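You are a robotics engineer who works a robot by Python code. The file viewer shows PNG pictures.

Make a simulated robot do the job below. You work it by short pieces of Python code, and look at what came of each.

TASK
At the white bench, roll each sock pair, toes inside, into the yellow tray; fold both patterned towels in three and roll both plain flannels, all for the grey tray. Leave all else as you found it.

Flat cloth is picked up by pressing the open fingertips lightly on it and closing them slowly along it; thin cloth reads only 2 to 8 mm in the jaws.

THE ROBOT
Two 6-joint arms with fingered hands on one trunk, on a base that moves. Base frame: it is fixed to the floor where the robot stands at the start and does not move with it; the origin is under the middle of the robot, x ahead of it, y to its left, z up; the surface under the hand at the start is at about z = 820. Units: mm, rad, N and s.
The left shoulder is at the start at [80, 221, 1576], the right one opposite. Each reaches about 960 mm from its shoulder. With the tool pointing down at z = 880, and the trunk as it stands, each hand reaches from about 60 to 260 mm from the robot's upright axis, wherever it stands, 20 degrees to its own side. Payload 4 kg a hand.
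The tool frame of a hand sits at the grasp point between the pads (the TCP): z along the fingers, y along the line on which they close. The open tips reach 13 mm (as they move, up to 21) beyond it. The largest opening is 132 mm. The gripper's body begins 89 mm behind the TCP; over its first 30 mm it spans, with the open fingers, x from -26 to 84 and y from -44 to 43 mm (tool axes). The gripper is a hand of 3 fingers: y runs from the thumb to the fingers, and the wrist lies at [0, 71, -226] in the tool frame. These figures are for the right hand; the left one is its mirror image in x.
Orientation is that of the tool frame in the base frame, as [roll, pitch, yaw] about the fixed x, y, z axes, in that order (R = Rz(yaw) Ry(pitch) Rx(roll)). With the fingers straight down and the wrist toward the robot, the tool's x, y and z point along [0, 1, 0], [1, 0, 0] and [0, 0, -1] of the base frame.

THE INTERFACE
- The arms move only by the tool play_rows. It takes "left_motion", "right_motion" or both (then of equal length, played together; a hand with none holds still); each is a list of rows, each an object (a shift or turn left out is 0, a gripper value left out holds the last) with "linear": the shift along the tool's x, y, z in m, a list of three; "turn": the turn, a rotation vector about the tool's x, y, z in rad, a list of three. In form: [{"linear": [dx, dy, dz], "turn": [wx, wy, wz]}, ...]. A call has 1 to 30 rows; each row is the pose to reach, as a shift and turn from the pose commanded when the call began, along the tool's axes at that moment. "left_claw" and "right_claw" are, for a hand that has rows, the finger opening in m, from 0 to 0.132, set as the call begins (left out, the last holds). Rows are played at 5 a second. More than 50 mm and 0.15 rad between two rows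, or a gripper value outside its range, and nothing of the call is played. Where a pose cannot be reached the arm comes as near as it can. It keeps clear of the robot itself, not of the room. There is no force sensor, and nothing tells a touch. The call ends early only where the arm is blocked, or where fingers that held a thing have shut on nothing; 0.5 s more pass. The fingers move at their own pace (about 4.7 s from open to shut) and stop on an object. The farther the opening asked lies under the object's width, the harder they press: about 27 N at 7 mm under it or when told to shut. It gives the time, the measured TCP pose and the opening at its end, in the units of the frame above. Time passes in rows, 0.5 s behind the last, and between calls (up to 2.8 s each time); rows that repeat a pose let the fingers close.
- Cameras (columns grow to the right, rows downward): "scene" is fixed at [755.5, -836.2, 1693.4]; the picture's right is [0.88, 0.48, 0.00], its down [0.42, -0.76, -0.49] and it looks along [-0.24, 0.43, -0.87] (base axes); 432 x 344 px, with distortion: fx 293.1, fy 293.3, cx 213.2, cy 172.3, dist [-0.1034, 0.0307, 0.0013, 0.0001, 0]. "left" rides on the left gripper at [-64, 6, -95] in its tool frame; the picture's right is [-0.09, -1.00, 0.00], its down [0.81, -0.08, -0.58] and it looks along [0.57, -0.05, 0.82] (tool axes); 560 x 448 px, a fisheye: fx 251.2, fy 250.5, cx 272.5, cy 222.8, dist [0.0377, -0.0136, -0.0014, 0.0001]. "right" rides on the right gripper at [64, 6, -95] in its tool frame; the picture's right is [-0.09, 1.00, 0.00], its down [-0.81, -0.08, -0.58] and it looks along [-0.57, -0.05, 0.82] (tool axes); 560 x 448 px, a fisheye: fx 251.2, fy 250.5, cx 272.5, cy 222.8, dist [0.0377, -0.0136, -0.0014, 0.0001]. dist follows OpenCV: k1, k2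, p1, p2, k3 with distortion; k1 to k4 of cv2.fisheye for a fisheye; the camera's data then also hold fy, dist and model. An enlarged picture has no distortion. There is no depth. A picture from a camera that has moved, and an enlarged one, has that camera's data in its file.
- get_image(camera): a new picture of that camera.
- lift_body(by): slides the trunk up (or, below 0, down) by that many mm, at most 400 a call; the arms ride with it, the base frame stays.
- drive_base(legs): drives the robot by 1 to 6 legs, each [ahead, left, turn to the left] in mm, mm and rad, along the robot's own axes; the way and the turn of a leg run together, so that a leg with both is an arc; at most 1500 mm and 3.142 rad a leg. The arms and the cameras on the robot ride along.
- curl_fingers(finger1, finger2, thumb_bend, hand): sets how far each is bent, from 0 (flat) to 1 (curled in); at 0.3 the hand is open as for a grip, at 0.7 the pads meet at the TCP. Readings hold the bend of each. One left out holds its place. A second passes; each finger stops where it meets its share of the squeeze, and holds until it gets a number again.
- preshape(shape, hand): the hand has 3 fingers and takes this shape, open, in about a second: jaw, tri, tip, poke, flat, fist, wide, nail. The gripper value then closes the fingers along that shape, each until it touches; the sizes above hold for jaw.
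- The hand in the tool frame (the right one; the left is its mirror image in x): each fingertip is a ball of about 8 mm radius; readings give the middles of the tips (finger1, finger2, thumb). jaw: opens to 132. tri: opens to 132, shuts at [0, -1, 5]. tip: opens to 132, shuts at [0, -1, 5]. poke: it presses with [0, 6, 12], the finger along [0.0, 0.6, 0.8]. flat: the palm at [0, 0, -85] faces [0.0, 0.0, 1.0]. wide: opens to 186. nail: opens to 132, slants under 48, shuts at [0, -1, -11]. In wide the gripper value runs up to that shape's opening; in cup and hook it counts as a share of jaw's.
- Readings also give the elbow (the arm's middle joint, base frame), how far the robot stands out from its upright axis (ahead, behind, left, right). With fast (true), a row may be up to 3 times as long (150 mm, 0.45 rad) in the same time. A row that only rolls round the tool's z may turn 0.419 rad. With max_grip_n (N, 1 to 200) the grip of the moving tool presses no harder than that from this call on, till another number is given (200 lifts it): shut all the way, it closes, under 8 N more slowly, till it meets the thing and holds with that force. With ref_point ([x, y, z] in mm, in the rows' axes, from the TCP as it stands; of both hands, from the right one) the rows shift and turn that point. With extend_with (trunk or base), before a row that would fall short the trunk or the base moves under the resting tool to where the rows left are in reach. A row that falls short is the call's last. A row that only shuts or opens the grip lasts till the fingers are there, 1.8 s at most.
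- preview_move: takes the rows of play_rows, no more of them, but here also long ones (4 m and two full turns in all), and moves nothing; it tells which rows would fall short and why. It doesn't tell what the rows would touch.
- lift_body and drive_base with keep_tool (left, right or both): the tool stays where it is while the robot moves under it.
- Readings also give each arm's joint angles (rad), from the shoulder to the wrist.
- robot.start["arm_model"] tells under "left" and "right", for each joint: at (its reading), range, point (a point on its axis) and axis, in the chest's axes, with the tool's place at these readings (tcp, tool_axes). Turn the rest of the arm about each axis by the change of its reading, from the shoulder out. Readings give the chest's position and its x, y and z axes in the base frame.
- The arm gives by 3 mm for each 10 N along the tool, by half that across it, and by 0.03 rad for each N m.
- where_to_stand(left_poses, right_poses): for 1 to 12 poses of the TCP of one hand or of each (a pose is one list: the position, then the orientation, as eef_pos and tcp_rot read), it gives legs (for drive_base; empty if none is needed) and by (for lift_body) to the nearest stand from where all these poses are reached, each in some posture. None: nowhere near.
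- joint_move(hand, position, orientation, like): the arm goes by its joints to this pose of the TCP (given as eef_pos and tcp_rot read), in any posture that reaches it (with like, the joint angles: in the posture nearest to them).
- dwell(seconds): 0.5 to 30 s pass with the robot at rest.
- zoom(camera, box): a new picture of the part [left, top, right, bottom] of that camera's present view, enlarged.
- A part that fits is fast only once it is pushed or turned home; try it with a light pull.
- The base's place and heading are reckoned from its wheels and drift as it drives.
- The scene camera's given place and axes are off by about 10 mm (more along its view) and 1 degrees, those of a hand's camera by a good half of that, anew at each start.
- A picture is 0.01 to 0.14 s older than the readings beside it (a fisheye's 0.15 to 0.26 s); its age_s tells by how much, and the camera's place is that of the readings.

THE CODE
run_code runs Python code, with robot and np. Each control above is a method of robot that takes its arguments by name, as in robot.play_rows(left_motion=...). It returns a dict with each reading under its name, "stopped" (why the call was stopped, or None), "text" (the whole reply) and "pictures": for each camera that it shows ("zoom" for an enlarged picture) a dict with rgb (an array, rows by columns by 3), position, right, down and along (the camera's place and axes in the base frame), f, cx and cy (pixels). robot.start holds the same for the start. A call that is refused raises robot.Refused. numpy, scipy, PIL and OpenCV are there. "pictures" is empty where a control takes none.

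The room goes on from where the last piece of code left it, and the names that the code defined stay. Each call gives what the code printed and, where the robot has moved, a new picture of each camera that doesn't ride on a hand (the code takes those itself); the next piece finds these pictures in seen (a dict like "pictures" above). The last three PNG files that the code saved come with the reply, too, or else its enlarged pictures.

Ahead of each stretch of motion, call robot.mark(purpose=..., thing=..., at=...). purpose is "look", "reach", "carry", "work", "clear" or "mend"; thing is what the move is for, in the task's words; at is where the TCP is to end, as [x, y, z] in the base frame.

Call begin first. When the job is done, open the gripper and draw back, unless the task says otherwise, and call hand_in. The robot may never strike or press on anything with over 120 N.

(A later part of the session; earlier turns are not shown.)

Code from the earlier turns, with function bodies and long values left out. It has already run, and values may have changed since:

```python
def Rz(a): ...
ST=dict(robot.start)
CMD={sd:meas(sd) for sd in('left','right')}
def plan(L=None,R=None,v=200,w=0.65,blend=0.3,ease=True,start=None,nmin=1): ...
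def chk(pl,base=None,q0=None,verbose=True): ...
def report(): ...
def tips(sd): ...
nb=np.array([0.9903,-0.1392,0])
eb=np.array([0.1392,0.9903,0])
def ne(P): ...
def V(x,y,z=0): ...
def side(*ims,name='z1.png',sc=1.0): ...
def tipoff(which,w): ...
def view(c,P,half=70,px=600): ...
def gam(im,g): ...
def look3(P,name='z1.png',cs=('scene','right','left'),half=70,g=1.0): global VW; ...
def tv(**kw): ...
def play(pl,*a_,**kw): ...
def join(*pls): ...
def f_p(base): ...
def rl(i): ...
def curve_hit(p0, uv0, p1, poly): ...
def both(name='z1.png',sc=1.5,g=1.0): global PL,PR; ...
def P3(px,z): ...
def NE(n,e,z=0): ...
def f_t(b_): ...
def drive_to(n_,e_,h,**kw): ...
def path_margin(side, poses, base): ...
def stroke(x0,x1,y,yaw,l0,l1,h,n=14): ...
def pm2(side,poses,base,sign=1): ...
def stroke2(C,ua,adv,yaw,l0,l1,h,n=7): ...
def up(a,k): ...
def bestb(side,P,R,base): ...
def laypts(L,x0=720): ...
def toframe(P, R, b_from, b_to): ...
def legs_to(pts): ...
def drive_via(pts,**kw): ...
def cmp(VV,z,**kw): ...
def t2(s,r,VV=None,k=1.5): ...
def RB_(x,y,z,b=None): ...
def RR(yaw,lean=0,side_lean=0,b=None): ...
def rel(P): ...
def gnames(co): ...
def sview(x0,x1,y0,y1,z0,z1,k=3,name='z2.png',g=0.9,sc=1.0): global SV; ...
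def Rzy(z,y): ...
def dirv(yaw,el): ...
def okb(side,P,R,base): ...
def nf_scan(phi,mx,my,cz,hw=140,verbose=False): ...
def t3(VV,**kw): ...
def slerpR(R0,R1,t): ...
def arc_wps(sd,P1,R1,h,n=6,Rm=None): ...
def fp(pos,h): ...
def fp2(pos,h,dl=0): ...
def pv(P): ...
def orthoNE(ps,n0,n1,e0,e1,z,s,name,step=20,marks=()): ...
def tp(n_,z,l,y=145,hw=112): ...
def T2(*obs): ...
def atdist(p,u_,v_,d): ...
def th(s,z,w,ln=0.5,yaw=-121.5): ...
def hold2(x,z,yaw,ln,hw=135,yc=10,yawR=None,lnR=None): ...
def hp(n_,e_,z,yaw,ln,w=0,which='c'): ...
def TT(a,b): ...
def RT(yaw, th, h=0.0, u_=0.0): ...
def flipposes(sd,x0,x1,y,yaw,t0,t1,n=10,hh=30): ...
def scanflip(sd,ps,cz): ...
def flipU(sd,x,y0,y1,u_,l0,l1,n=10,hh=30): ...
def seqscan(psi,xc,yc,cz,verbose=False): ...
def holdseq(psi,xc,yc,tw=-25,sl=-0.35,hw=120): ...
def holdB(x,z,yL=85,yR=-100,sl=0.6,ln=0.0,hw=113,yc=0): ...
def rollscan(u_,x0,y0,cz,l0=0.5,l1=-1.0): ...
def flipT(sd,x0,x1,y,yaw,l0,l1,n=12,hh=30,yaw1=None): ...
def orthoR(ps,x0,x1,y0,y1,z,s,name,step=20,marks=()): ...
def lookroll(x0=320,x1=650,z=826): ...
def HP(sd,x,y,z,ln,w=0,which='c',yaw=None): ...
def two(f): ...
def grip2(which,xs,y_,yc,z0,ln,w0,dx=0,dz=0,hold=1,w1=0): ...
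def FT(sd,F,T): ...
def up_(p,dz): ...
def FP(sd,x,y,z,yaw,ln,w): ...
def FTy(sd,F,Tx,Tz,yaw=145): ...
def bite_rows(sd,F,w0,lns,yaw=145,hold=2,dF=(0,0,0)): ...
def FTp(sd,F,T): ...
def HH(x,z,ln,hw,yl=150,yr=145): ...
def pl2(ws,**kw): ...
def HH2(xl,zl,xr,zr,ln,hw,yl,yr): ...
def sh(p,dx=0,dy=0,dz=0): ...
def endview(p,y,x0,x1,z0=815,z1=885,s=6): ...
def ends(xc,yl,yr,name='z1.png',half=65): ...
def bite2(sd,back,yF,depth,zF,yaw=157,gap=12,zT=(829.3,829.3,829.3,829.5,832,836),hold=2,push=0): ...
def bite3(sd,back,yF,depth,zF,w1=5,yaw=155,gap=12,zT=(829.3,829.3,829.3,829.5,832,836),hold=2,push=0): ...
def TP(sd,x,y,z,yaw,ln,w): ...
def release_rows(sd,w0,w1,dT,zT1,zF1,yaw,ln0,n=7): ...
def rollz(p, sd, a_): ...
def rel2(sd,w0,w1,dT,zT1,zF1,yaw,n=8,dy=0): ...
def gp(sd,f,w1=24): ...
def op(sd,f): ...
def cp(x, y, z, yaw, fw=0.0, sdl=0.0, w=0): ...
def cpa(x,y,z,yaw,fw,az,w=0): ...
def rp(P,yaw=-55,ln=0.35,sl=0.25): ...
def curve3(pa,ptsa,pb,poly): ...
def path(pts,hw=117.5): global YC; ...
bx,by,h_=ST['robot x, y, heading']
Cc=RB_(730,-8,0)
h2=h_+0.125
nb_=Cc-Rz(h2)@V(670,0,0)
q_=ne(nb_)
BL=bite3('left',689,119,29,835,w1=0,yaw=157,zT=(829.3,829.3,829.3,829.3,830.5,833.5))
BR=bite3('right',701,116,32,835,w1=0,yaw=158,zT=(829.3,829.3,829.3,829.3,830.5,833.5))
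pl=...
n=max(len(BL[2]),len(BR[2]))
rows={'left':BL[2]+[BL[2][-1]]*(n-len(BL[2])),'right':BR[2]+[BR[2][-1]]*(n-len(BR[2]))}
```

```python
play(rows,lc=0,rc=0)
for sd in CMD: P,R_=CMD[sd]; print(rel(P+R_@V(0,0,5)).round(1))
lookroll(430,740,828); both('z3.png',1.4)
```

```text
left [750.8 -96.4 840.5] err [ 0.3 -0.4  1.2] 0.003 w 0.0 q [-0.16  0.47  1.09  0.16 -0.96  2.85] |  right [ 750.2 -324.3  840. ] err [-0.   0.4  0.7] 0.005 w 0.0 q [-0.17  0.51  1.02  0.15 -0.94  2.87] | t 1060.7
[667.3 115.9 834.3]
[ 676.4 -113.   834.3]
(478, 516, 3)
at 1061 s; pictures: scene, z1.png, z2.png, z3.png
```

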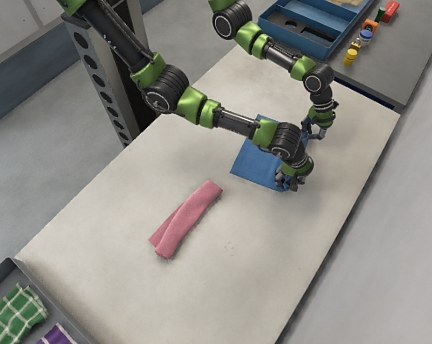

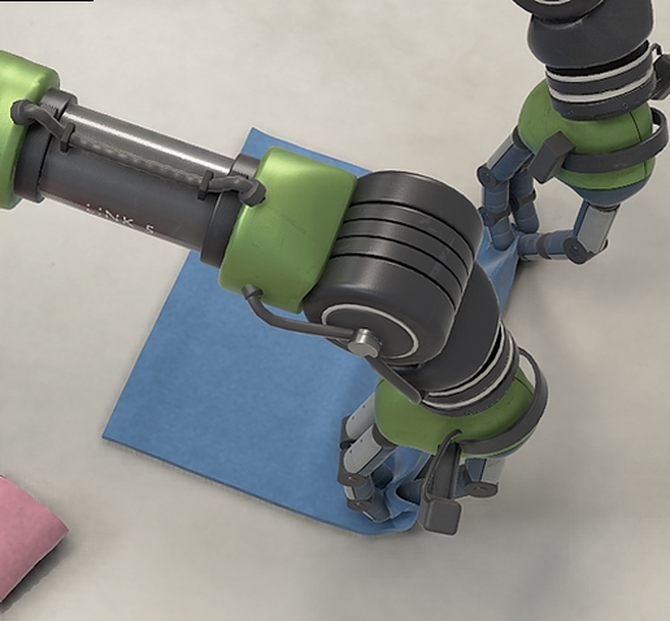

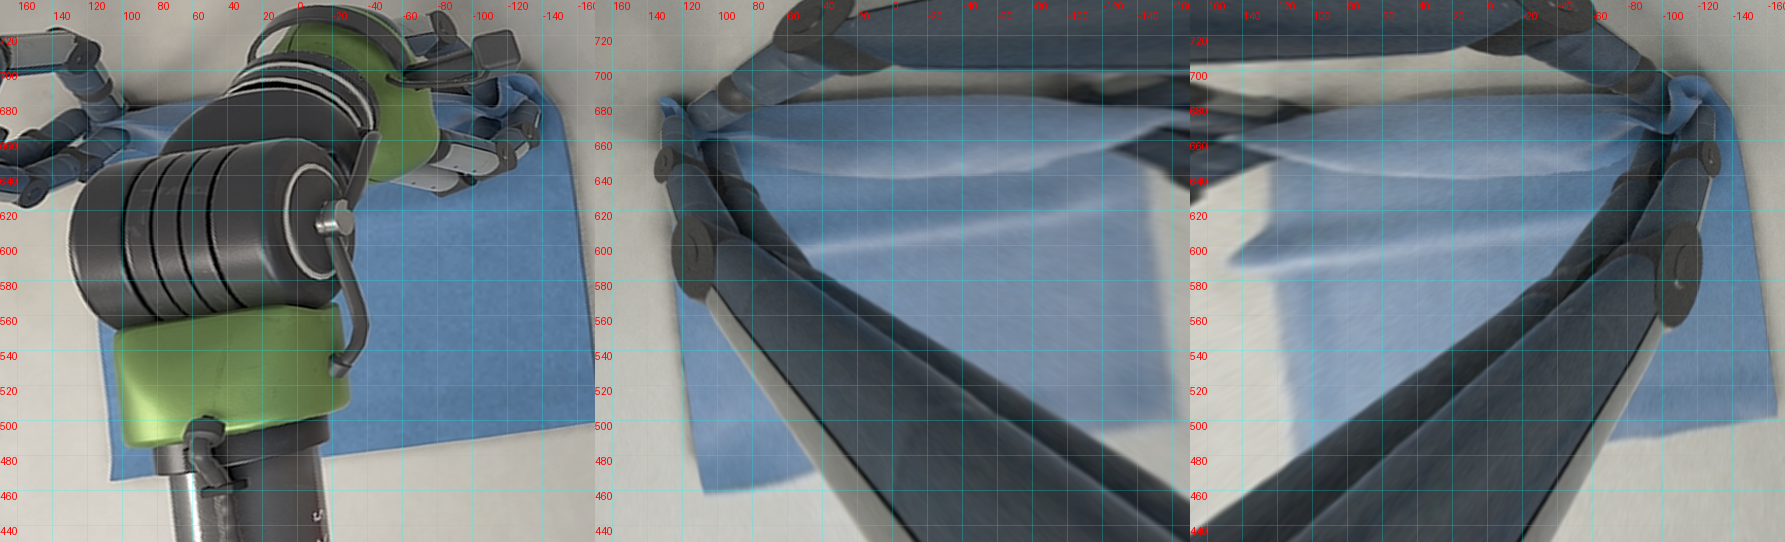

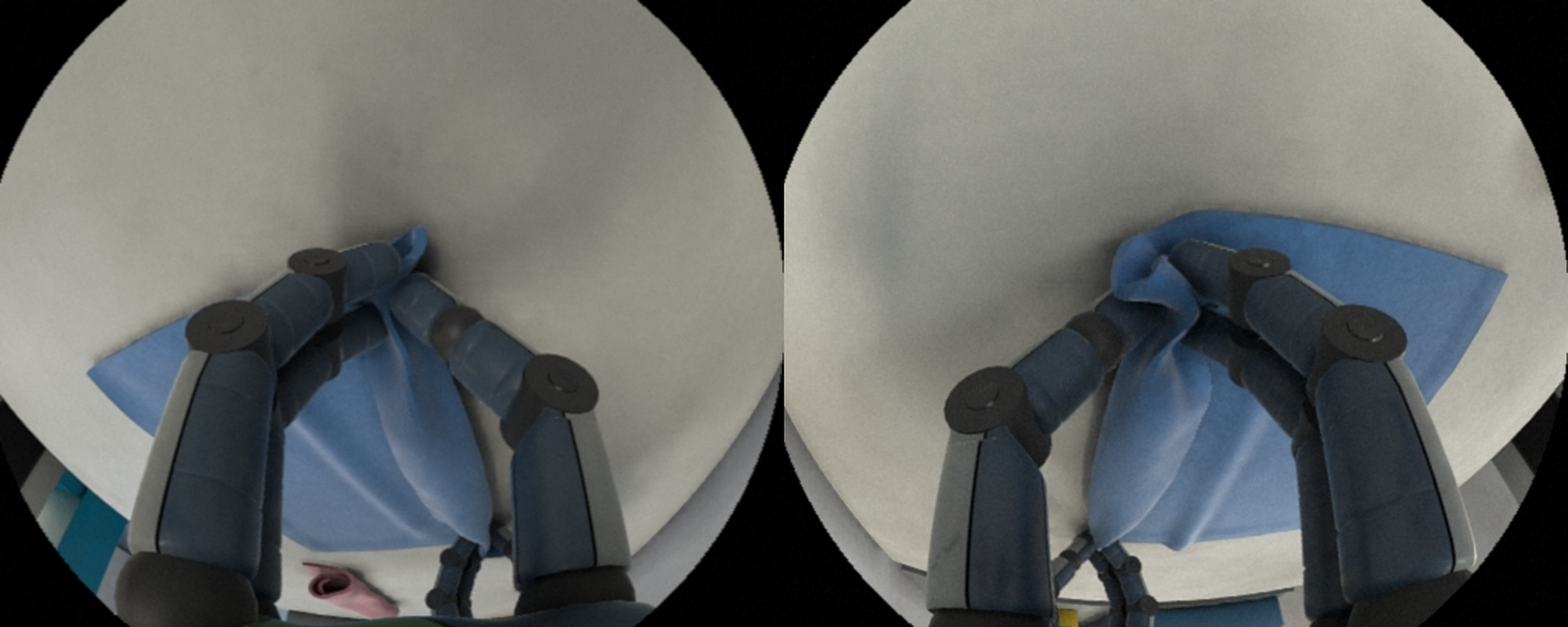

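```python
robot.mark(purpose='work',thing='blue flannel',at=[float(v) for v in RB_(620,-3,845)])
YC=1.5
ws=[HH2(668,838,677,839,.15,117.5,158,158)]
pl=pl2(ws,v=30,w=.4); chk(pl); play(pl)
look3(RB_(660,0,838),'z1.png',half=75,g=0.75)
YC=0.5; ws=[HH2(660,843,667,846,.55,118,158,158)]
YC=-1; ws.append(HH2(647,847,650,850,.85,118,157,157))
pl=pl2(ws,v=30,w=.4); chk(pl); play(pl)
look3(RB_(650,0,838),'z2.png',half=75,g=0.75)
```

```text
left rows 6 min margin 0.16 at 0 [-0.16  0.47  1.07  0.17 -0.95  2.84] end [-0.13  0.31  1.27  0.27 -0.77  2.77] max dq 0.06 elbow zmin 1089
right rows 6 min margin 0.15 at 0 [-0.15  0.5   1.02  0.17 -0.92  2.85] end [-0.13  0.34  1.23  0.28 -0.76  2.76] max dq 0.07 elbow zmin 1093
  left [750.4 -93.5 843.4] err [ 0.2 -1.1  0.5] 0.003 w 0.0 q [-0.13  0.31  1.29  0.27 -0.78  2.77] |  right [ 749.6 -328.   843.8] err [ 0.   0.1 -0.1] 0.004 w 0.0 q [-0.13  0.34  1.24  0.27 -0.77  2.78] | t 1062.3
left rows 12 min margin 0.23 at 0 [-0.13  0.3   1.28  0.28 -0.76  2.77] end [-0.05  0.    1.35  2.07 -0.4   1.03] max dq 0.35 elbow zmin 1059
right rows 12 min margin 0.25 at 0 [-0.12  0.33  1.25  0.29 -0.75  2.76] end [-0.04  0.01  1.35  2.03 -0.41  1.07] max dq 0.33 elbow zmin 1059
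  left [726.7 -93.3 850.4] err [ 0.1 -1.1  0.1] 0.005 w 0.0 q [-0.05 -0.    1.35  2.07 -0.4   1.03] |  right [ 719.8 -331.   852.4] err [ 0.   0.1 -0.9] 0.006 w 0.0 q [-0.05  0.01  1.35  2.04 -0.4   1.06] | t 1065.3
at 1065 s; pictures: scene, z1.png, z2.png
```

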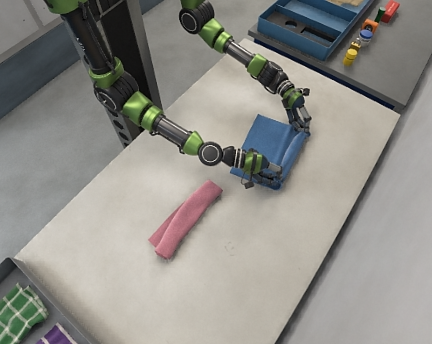

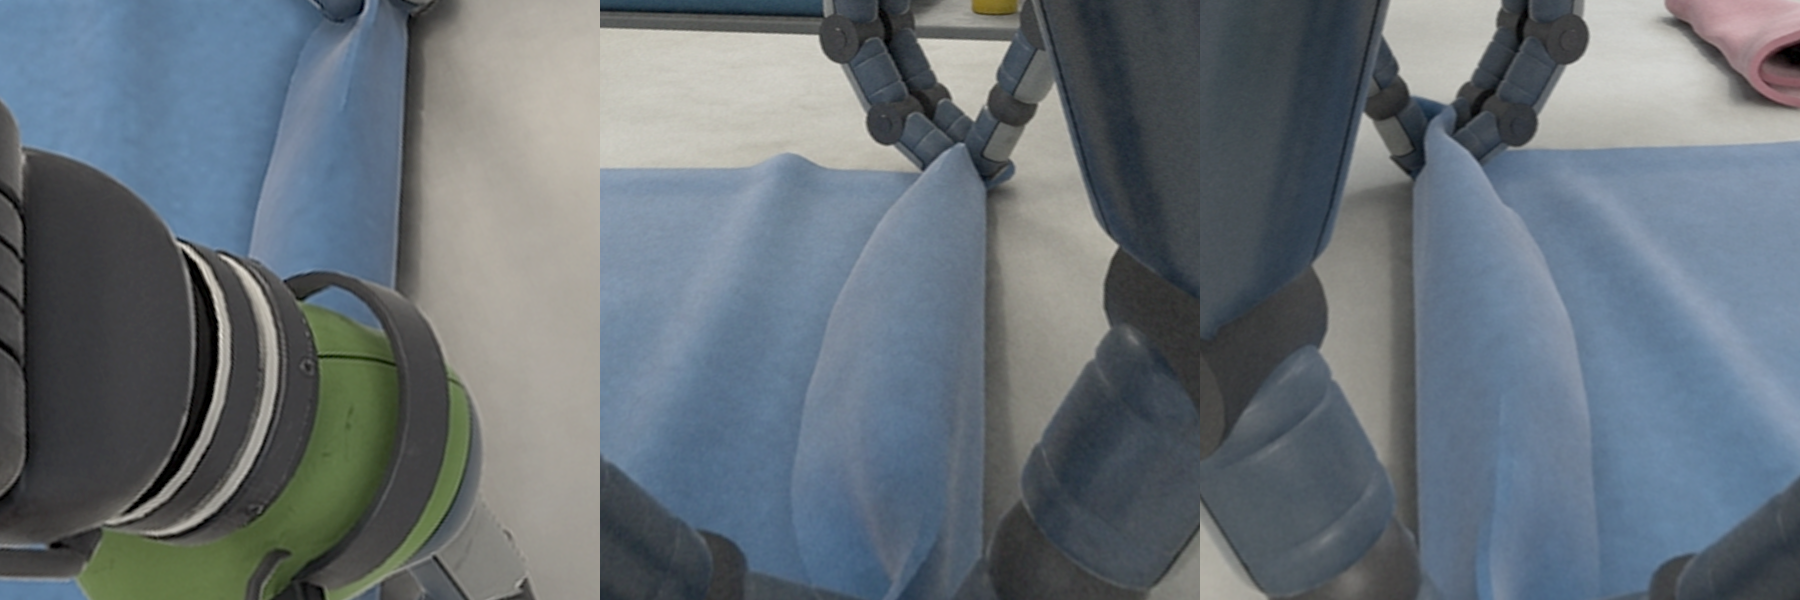

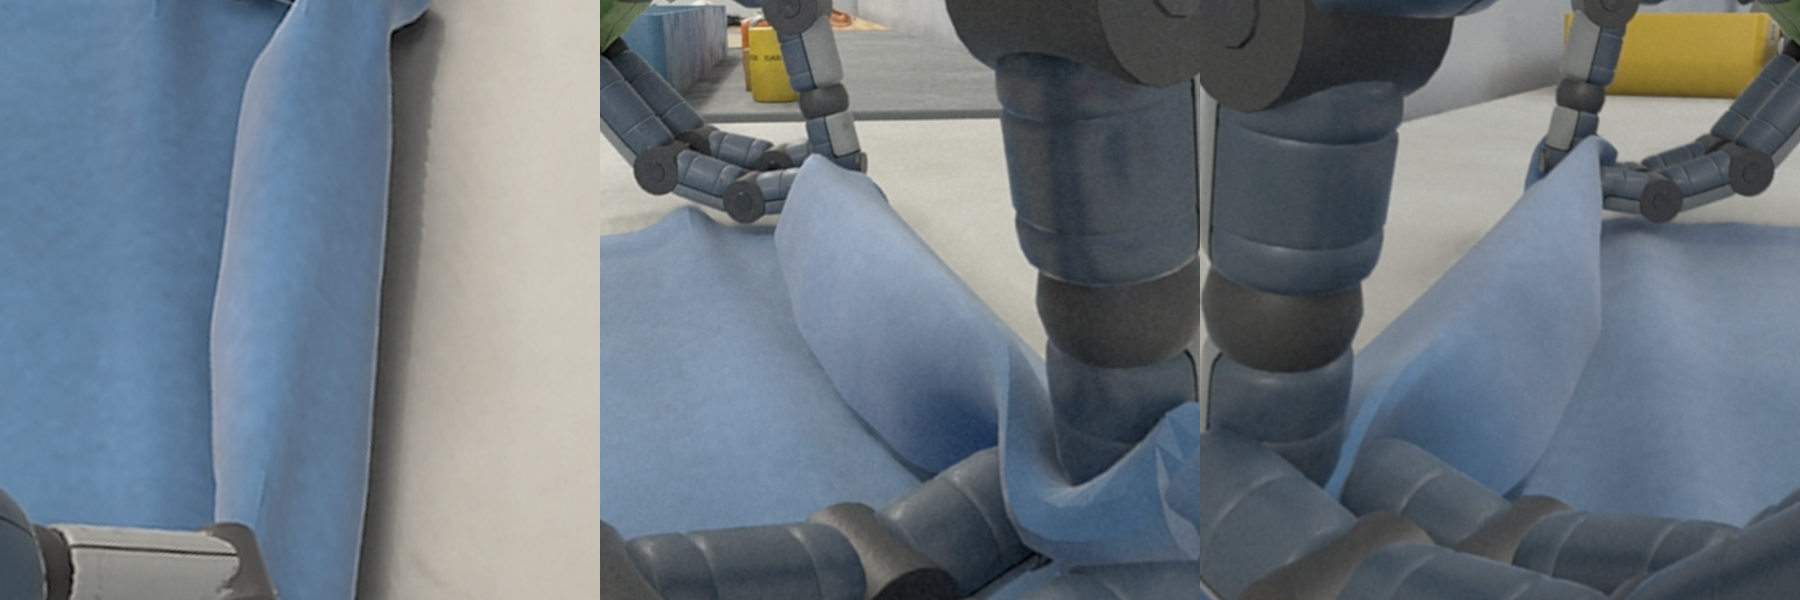

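```python
print(curve3(VW['right'],[(780,225),(795,320),(840,395),(915,462)],VW['scene'],[(255,65),(232,180),(212,340),(215,520)]))
lookroll(430,740,828)
a_=view('right',RB_(635,-40,832),35); b_=view('left',RB_(632,40,832),35); side(gam(a_['rgb'],.7),gam(b_['rgb'],.7),name='z3.png',sc=1.4)
```

```text
[[628.4  72.6 839.9   2.6]
 [627.2  44.6 818.    0. ]
 [631.1 -25.9 825.6   0. ]
 [637.7 -63.1 829.6   2.3]]
(478, 516, 3)
at 1065 s; pictures: z1.png, z2.png, z3.png
```

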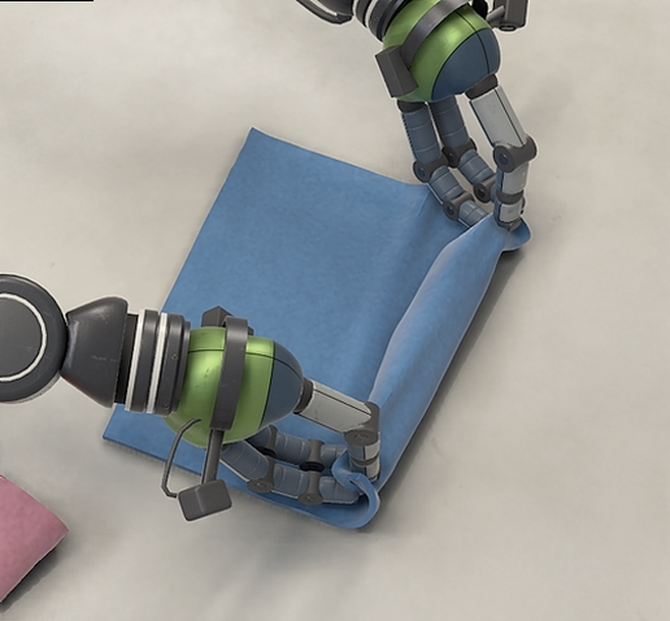

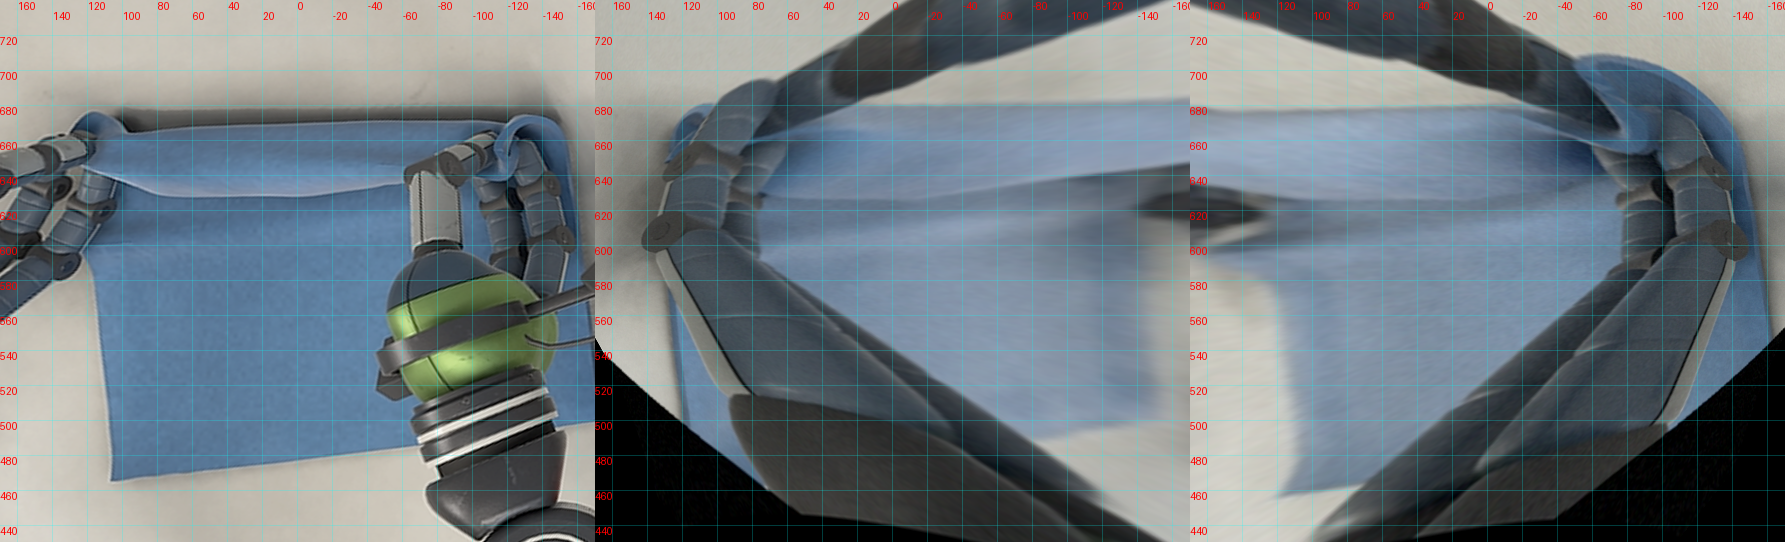

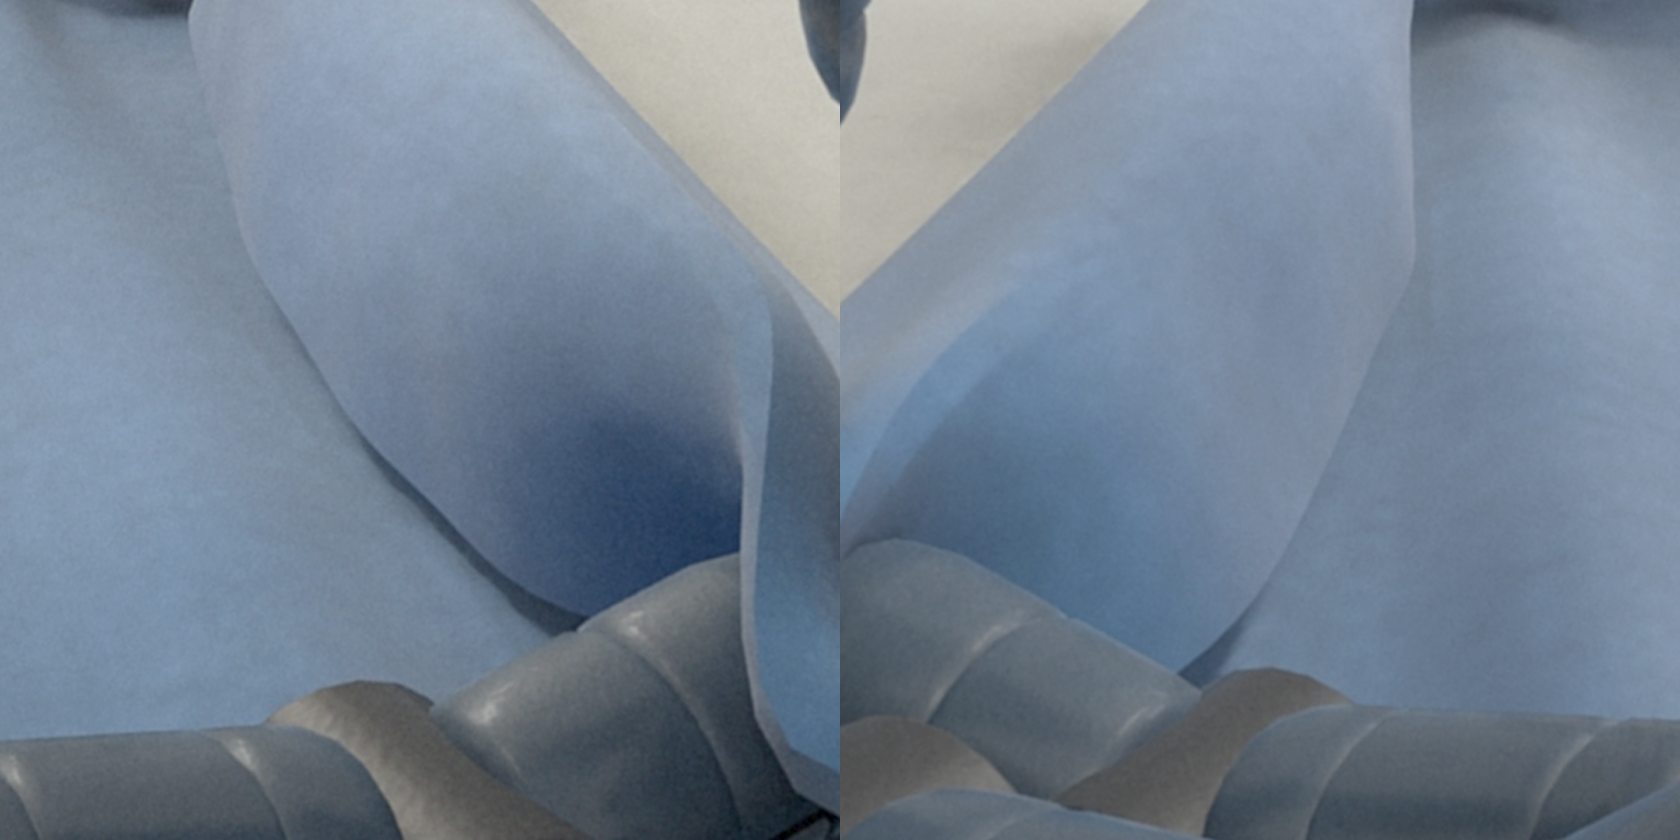

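```python
YC=-2; ws=[HH2(641,844.5,644,845,.82,118,158,158)]
YC=-4; ws.append(HH2(622,843.5,625,844,.8,118,158,158))
pl=pl2(ws,v=25,w=.4); chk(pl); play(pl)
look3(RB_(630,-4,838),'z1.png',half=75,g=0.75)
orthoR([VW['scene'],VW['left'],VW['right']],540,720,-110,110,828,2.6,'z2.png')
```

```text
left rows 8 min margin 0.80 at 0 [-0.06  0.    1.35  2.07 -0.39  1.03] end [-0.08 -0.06  1.43  1.94 -0.32  1.16] max dq 0.03 elbow zmin 1057
right rows 8 min margin 0.84 at 0 [-0.04  0.01  1.35  2.03 -0.4   1.07] end [-0.05 -0.05  1.43  1.89 -0.36  1.2 ] max dq 0.03 elbow zmin 1057
  left [702.  -94.9 847.3] err [ 0.5 -0.6  0.3] 0.010 w 0.0 q [-0.08 -0.07  1.44  1.97 -0.33  1.13] |  right [ 695.  -332.7  847.1] err [ 0.3  0.2 -0.4] 0.007 w 0.0 q [-0.06 -0.06  1.43  1.92 -0.35  1.18] | t 1067.5
at 1067 s; pictures: scene, z1.png, z2.png
```

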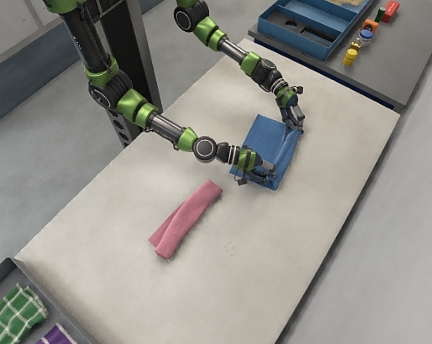

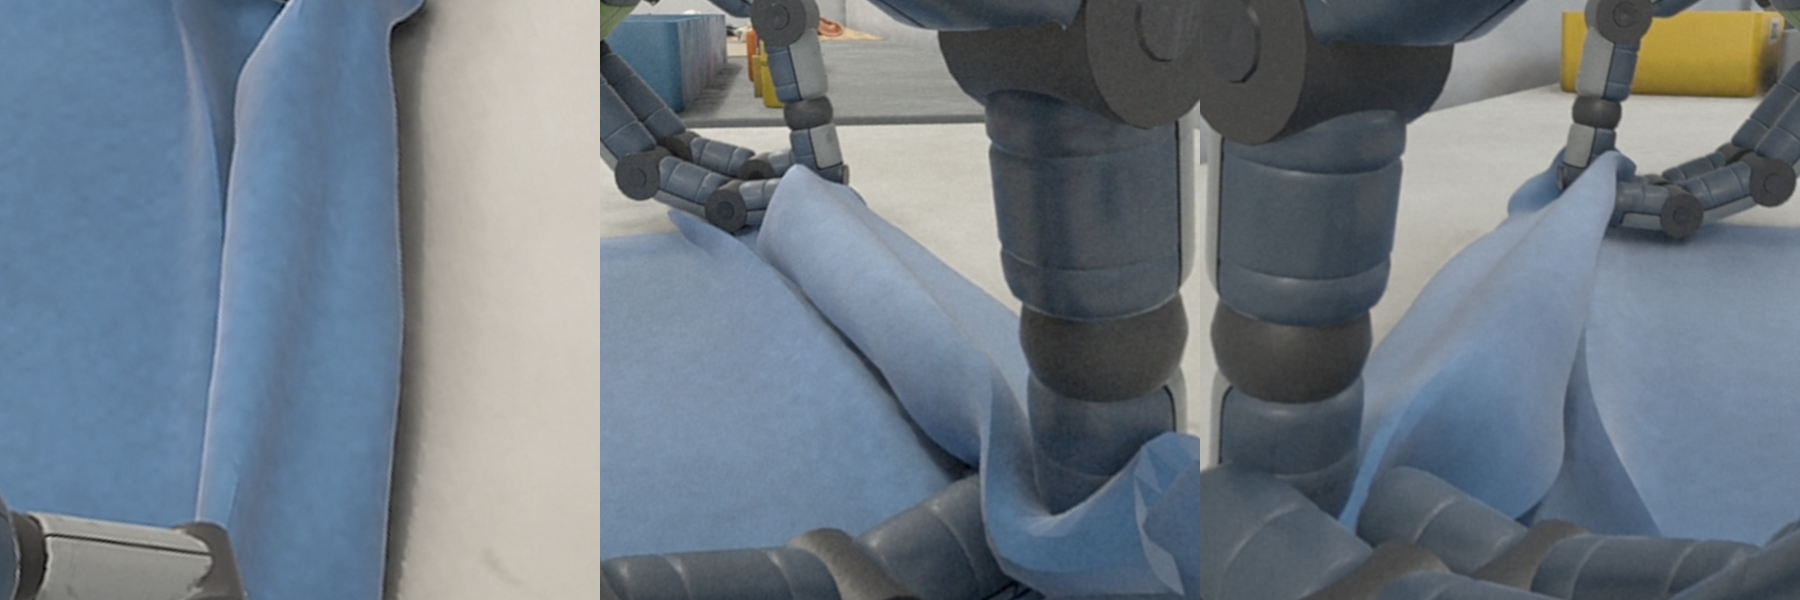

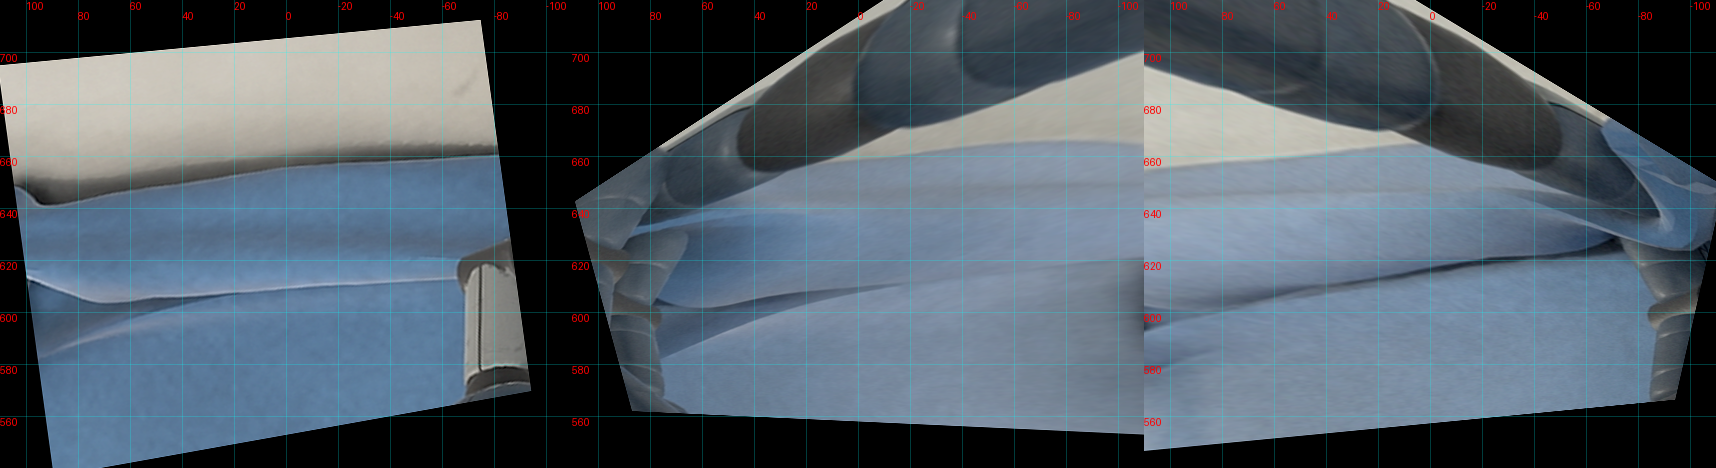

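```python
YC=-6; ws=[HH2(602,843.5,611,843.5,.78,118,158,158)]
pl=pl2(ws,v=25,w=.4); chk(pl); play(pl)
look3(RB_(615,-6,838),'z1.png',half=75,g=0.75)
lookroll(440,720,828); look3(RB_(615,-6,838),'z3.png',half=75,g=0.75)
```

```text
left rows 7 min margin 0.93 at 0 [-0.08 -0.06  1.44  1.93 -0.32  1.17] end [-0.1  -0.11  1.5   1.85 -0.3   1.25] max dq 0.02 elbow zmin 1057
right rows 7 min margin 0.97 at 0 [-0.05 -0.06  1.43  1.89 -0.36  1.21] end [-0.04 -0.09  1.48  1.8  -0.35  1.29] max dq 0.02 elbow zmin 1057
  left [682.1 -95.8 847.3] err [ 0.6 -0.3  0.2] 0.005 w 0.0 q [-0.09 -0.12  1.51  1.86 -0.3   1.24] |  right [ 680.9 -334.1  846.4] err [ 0.2  0.2 -0.7] 0.005 w 0.0 q [-0.05 -0.09  1.48  1.82 -0.35  1.27] | t 1069.3
(464, 483, 3)
at 1069 s; pictures: scene, z1.png, z2.png, z3.png
```

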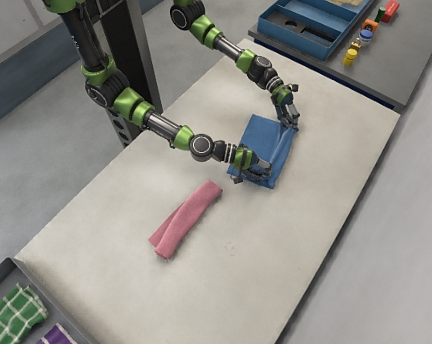

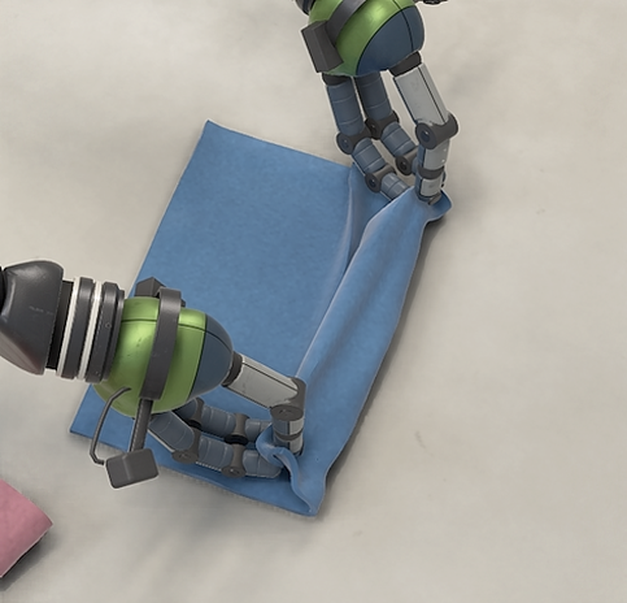

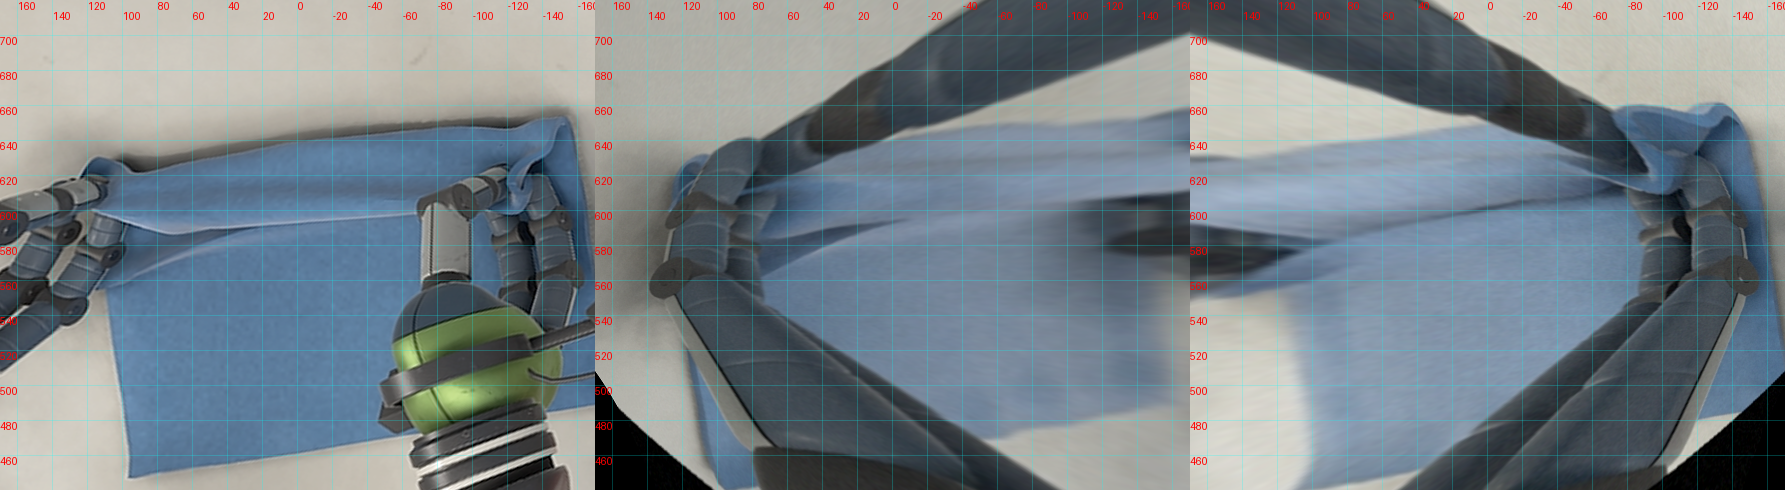

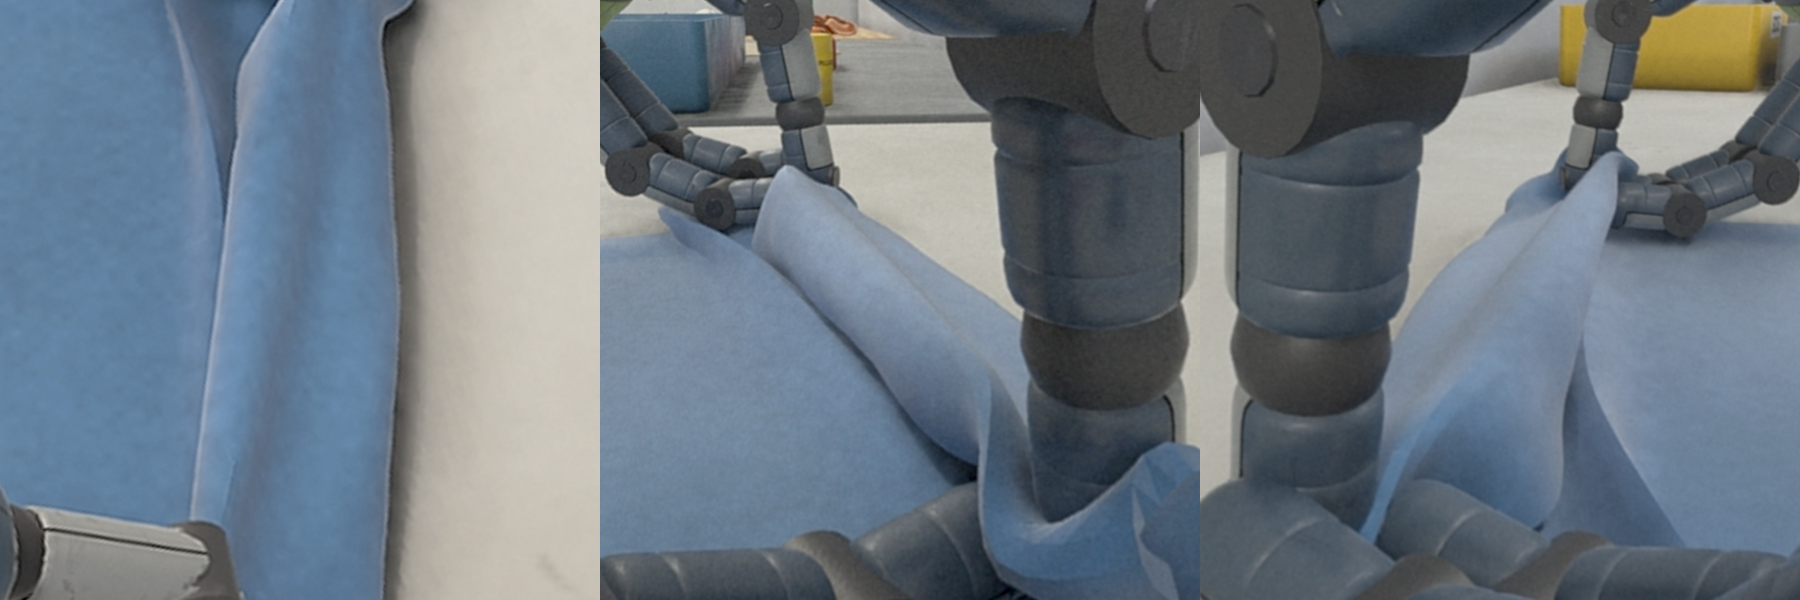

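```python
YC=-6; ws=[HH2(599,838,608,838.5,.56,118,158,158)]
pl=pl2(ws,v=15,w=.3); chk(pl); play(pl)
lookroll(440,720,828); look3(RB_(612,-6,835),'z3.png',half=75,g=0.75)
```

```text
left rows 7 min margin 0.70 at 6 [-0.12 -0.06  1.57  0.79 -0.36  2.3 ] end [-0.12 -0.06  1.57  0.79 -0.36  2.3 ] max dq 0.27 elbow zmin 1057
right rows 7 min margin 0.79 at 6 [-0.07 -0.04  1.55  0.87 -0.39  2.21] end [-0.07 -0.04  1.55  0.87 -0.39  2.21] max dq 0.24 elbow zmin 1057
  left [679.7 -96.4 842.9] err [ 0.4 -0.6  0.7] 0.008 w 0.0 q [-0.11 -0.07  1.58  0.82 -0.36  2.27] |  right [ 678.2 -333.9  842.4] err [-0.3  0.  -0.3] 0.005 w 0.0 q [-0.09 -0.05  1.55  0.84 -0.39  2.24] | t 1071.1
(464, 483, 3)
at 1071 s; pictures: scene, z1.png, z2.png, z3.png
```

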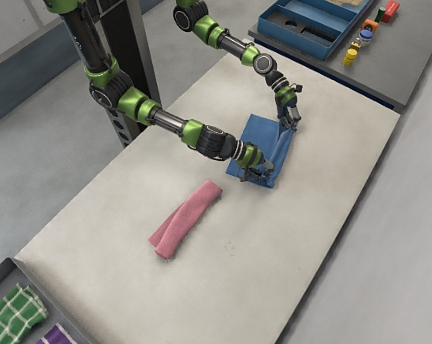

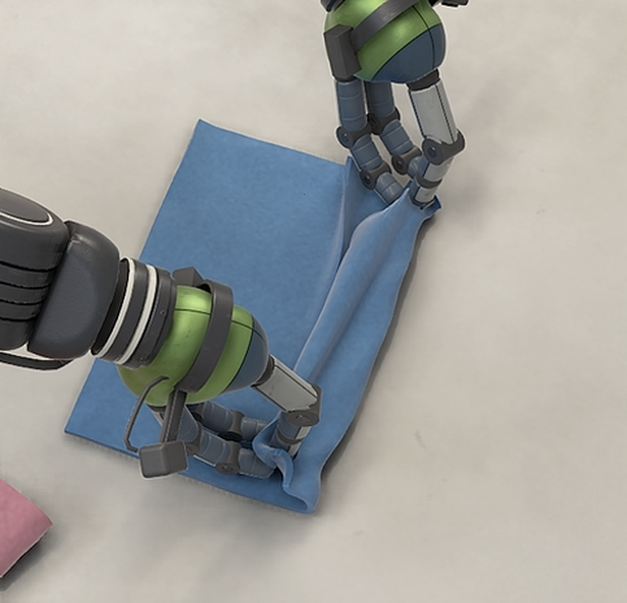

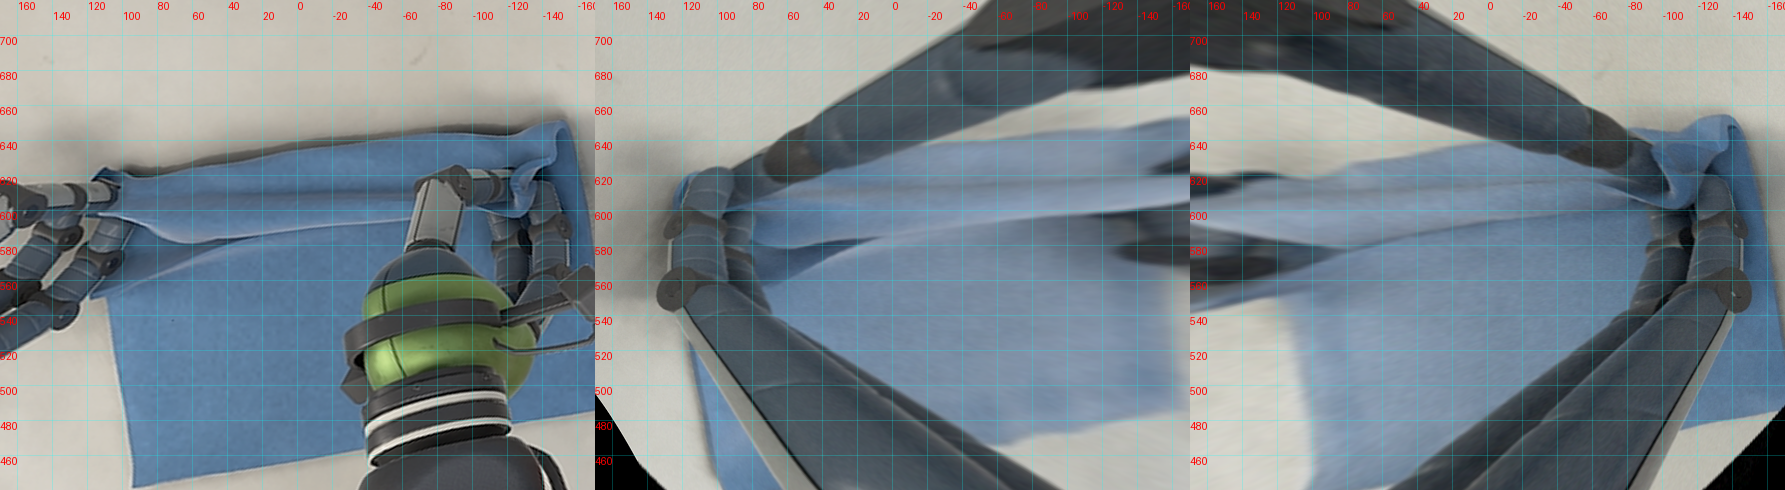

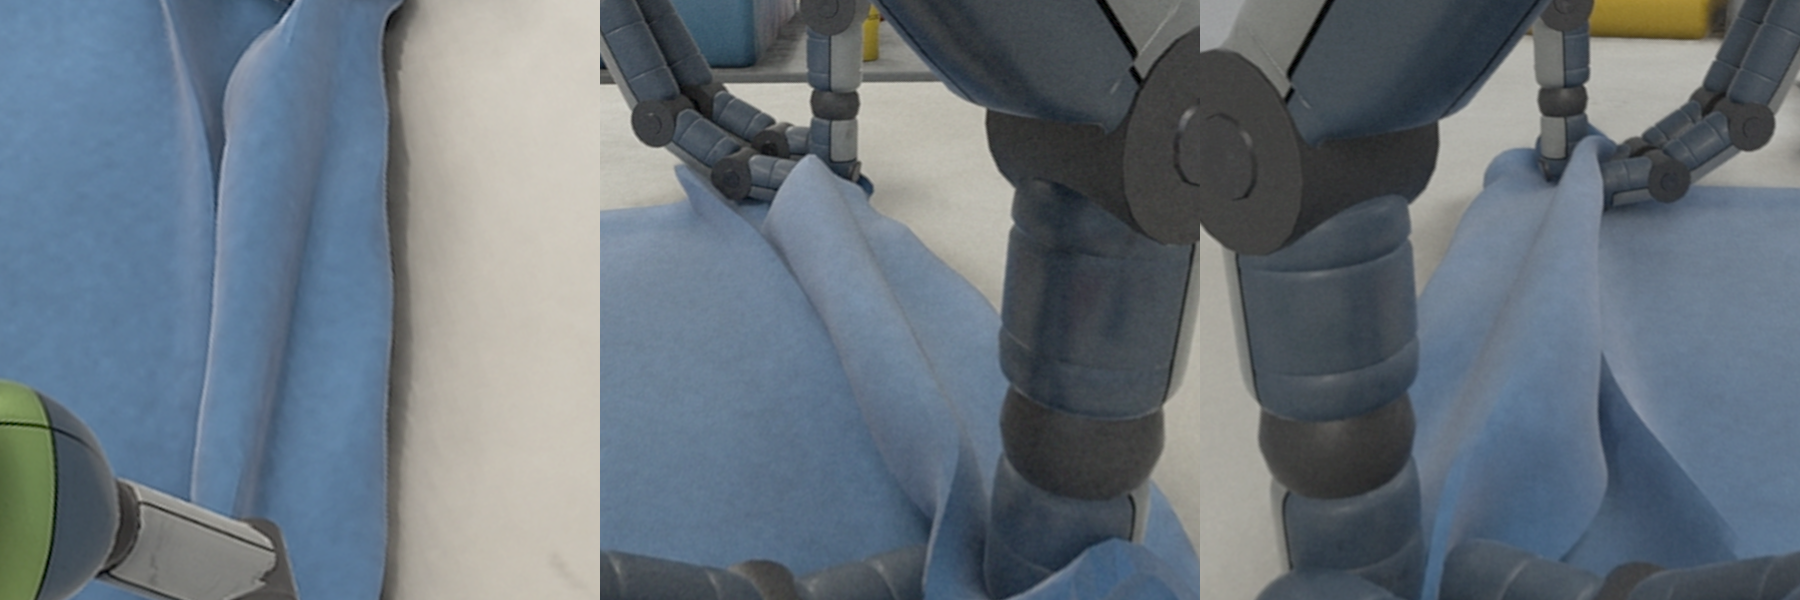

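```python
robot.mark(purpose='clear',thing='blue flannel',at=[float(v) for v in RB_(600,160,850)])
YC=-6
Fp={sd:rel(CMD[sd][0]+CMD[sd][1]@tipoff('f',0)) for sd in CMD}; print(Fp)
rows={}
for sd in ('left','right'):
    F=Fp[sd]; y=abs(F[1]-YC)
    r1=[CMD[sd]]*2+[FP(sd,F[0],y,F[2]+.5*i,158,0.56,5.5*i) for i in range(1,4)]
    p2=plan(**{sd[0].upper():[FP(sd,F[0]-1,y+22,F[2]+2.5,156,.52,24),FP(sd,F[0]-2,y+46,F[2]+5,155,.45,32)]},v=45,start={sd:r1[-1]})[sd]
    rows[sd]=r1+p2
n=min(len(rows[sd]) for sd in rows); print([len(rows[sd]) for sd in rows]); rows={sd:rows[sd][:n-1]+[rows[sd][-1]] for sd in rows}
chk(rows); play(rows,lc=32,rc=32)
lookroll(440,720,828); ends(615,120,-140,'z3.png',half=55)
```

```text
{'left': array([592.71550992, 114.53909881, 833.75051042]), 'right': array([ 601.71550992, -126.53909881,  834.25051042])}
[13, 13]
left rows 13 min margin 0.66 at 4 [-0.13 -0.05  1.57  0.75 -0.36  2.34] end [-0.01  0.    1.58  0.73 -0.61  2.32] max dq 0.05 elbow zmin 1057
right rows 13 min margin 0.74 at 12 [ 0.04  0.03  1.56  0.78 -0.63  2.26] end [ 0.04  0.03  1.56  0.78 -0.63  2.26] max dq 0.05 elbow zmin 1057
  left [692.8 -57.1 853.9] err [ 0.1 -0.2  0.2] 0.004 w 33.1 q [ 0.   -0.    1.6   0.74 -0.61  2.31] |  right [ 688.8 -374.   854.4] err [ 0.1 -0.3  0.2] 0.002 w 33.1 q [ 0.03  0.02  1.57  0.77 -0.63  2.28] | t 1075.0
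(464, 483, 3)
at 1075 s; pictures: scene, z1.png, z2.png, z3.png
```

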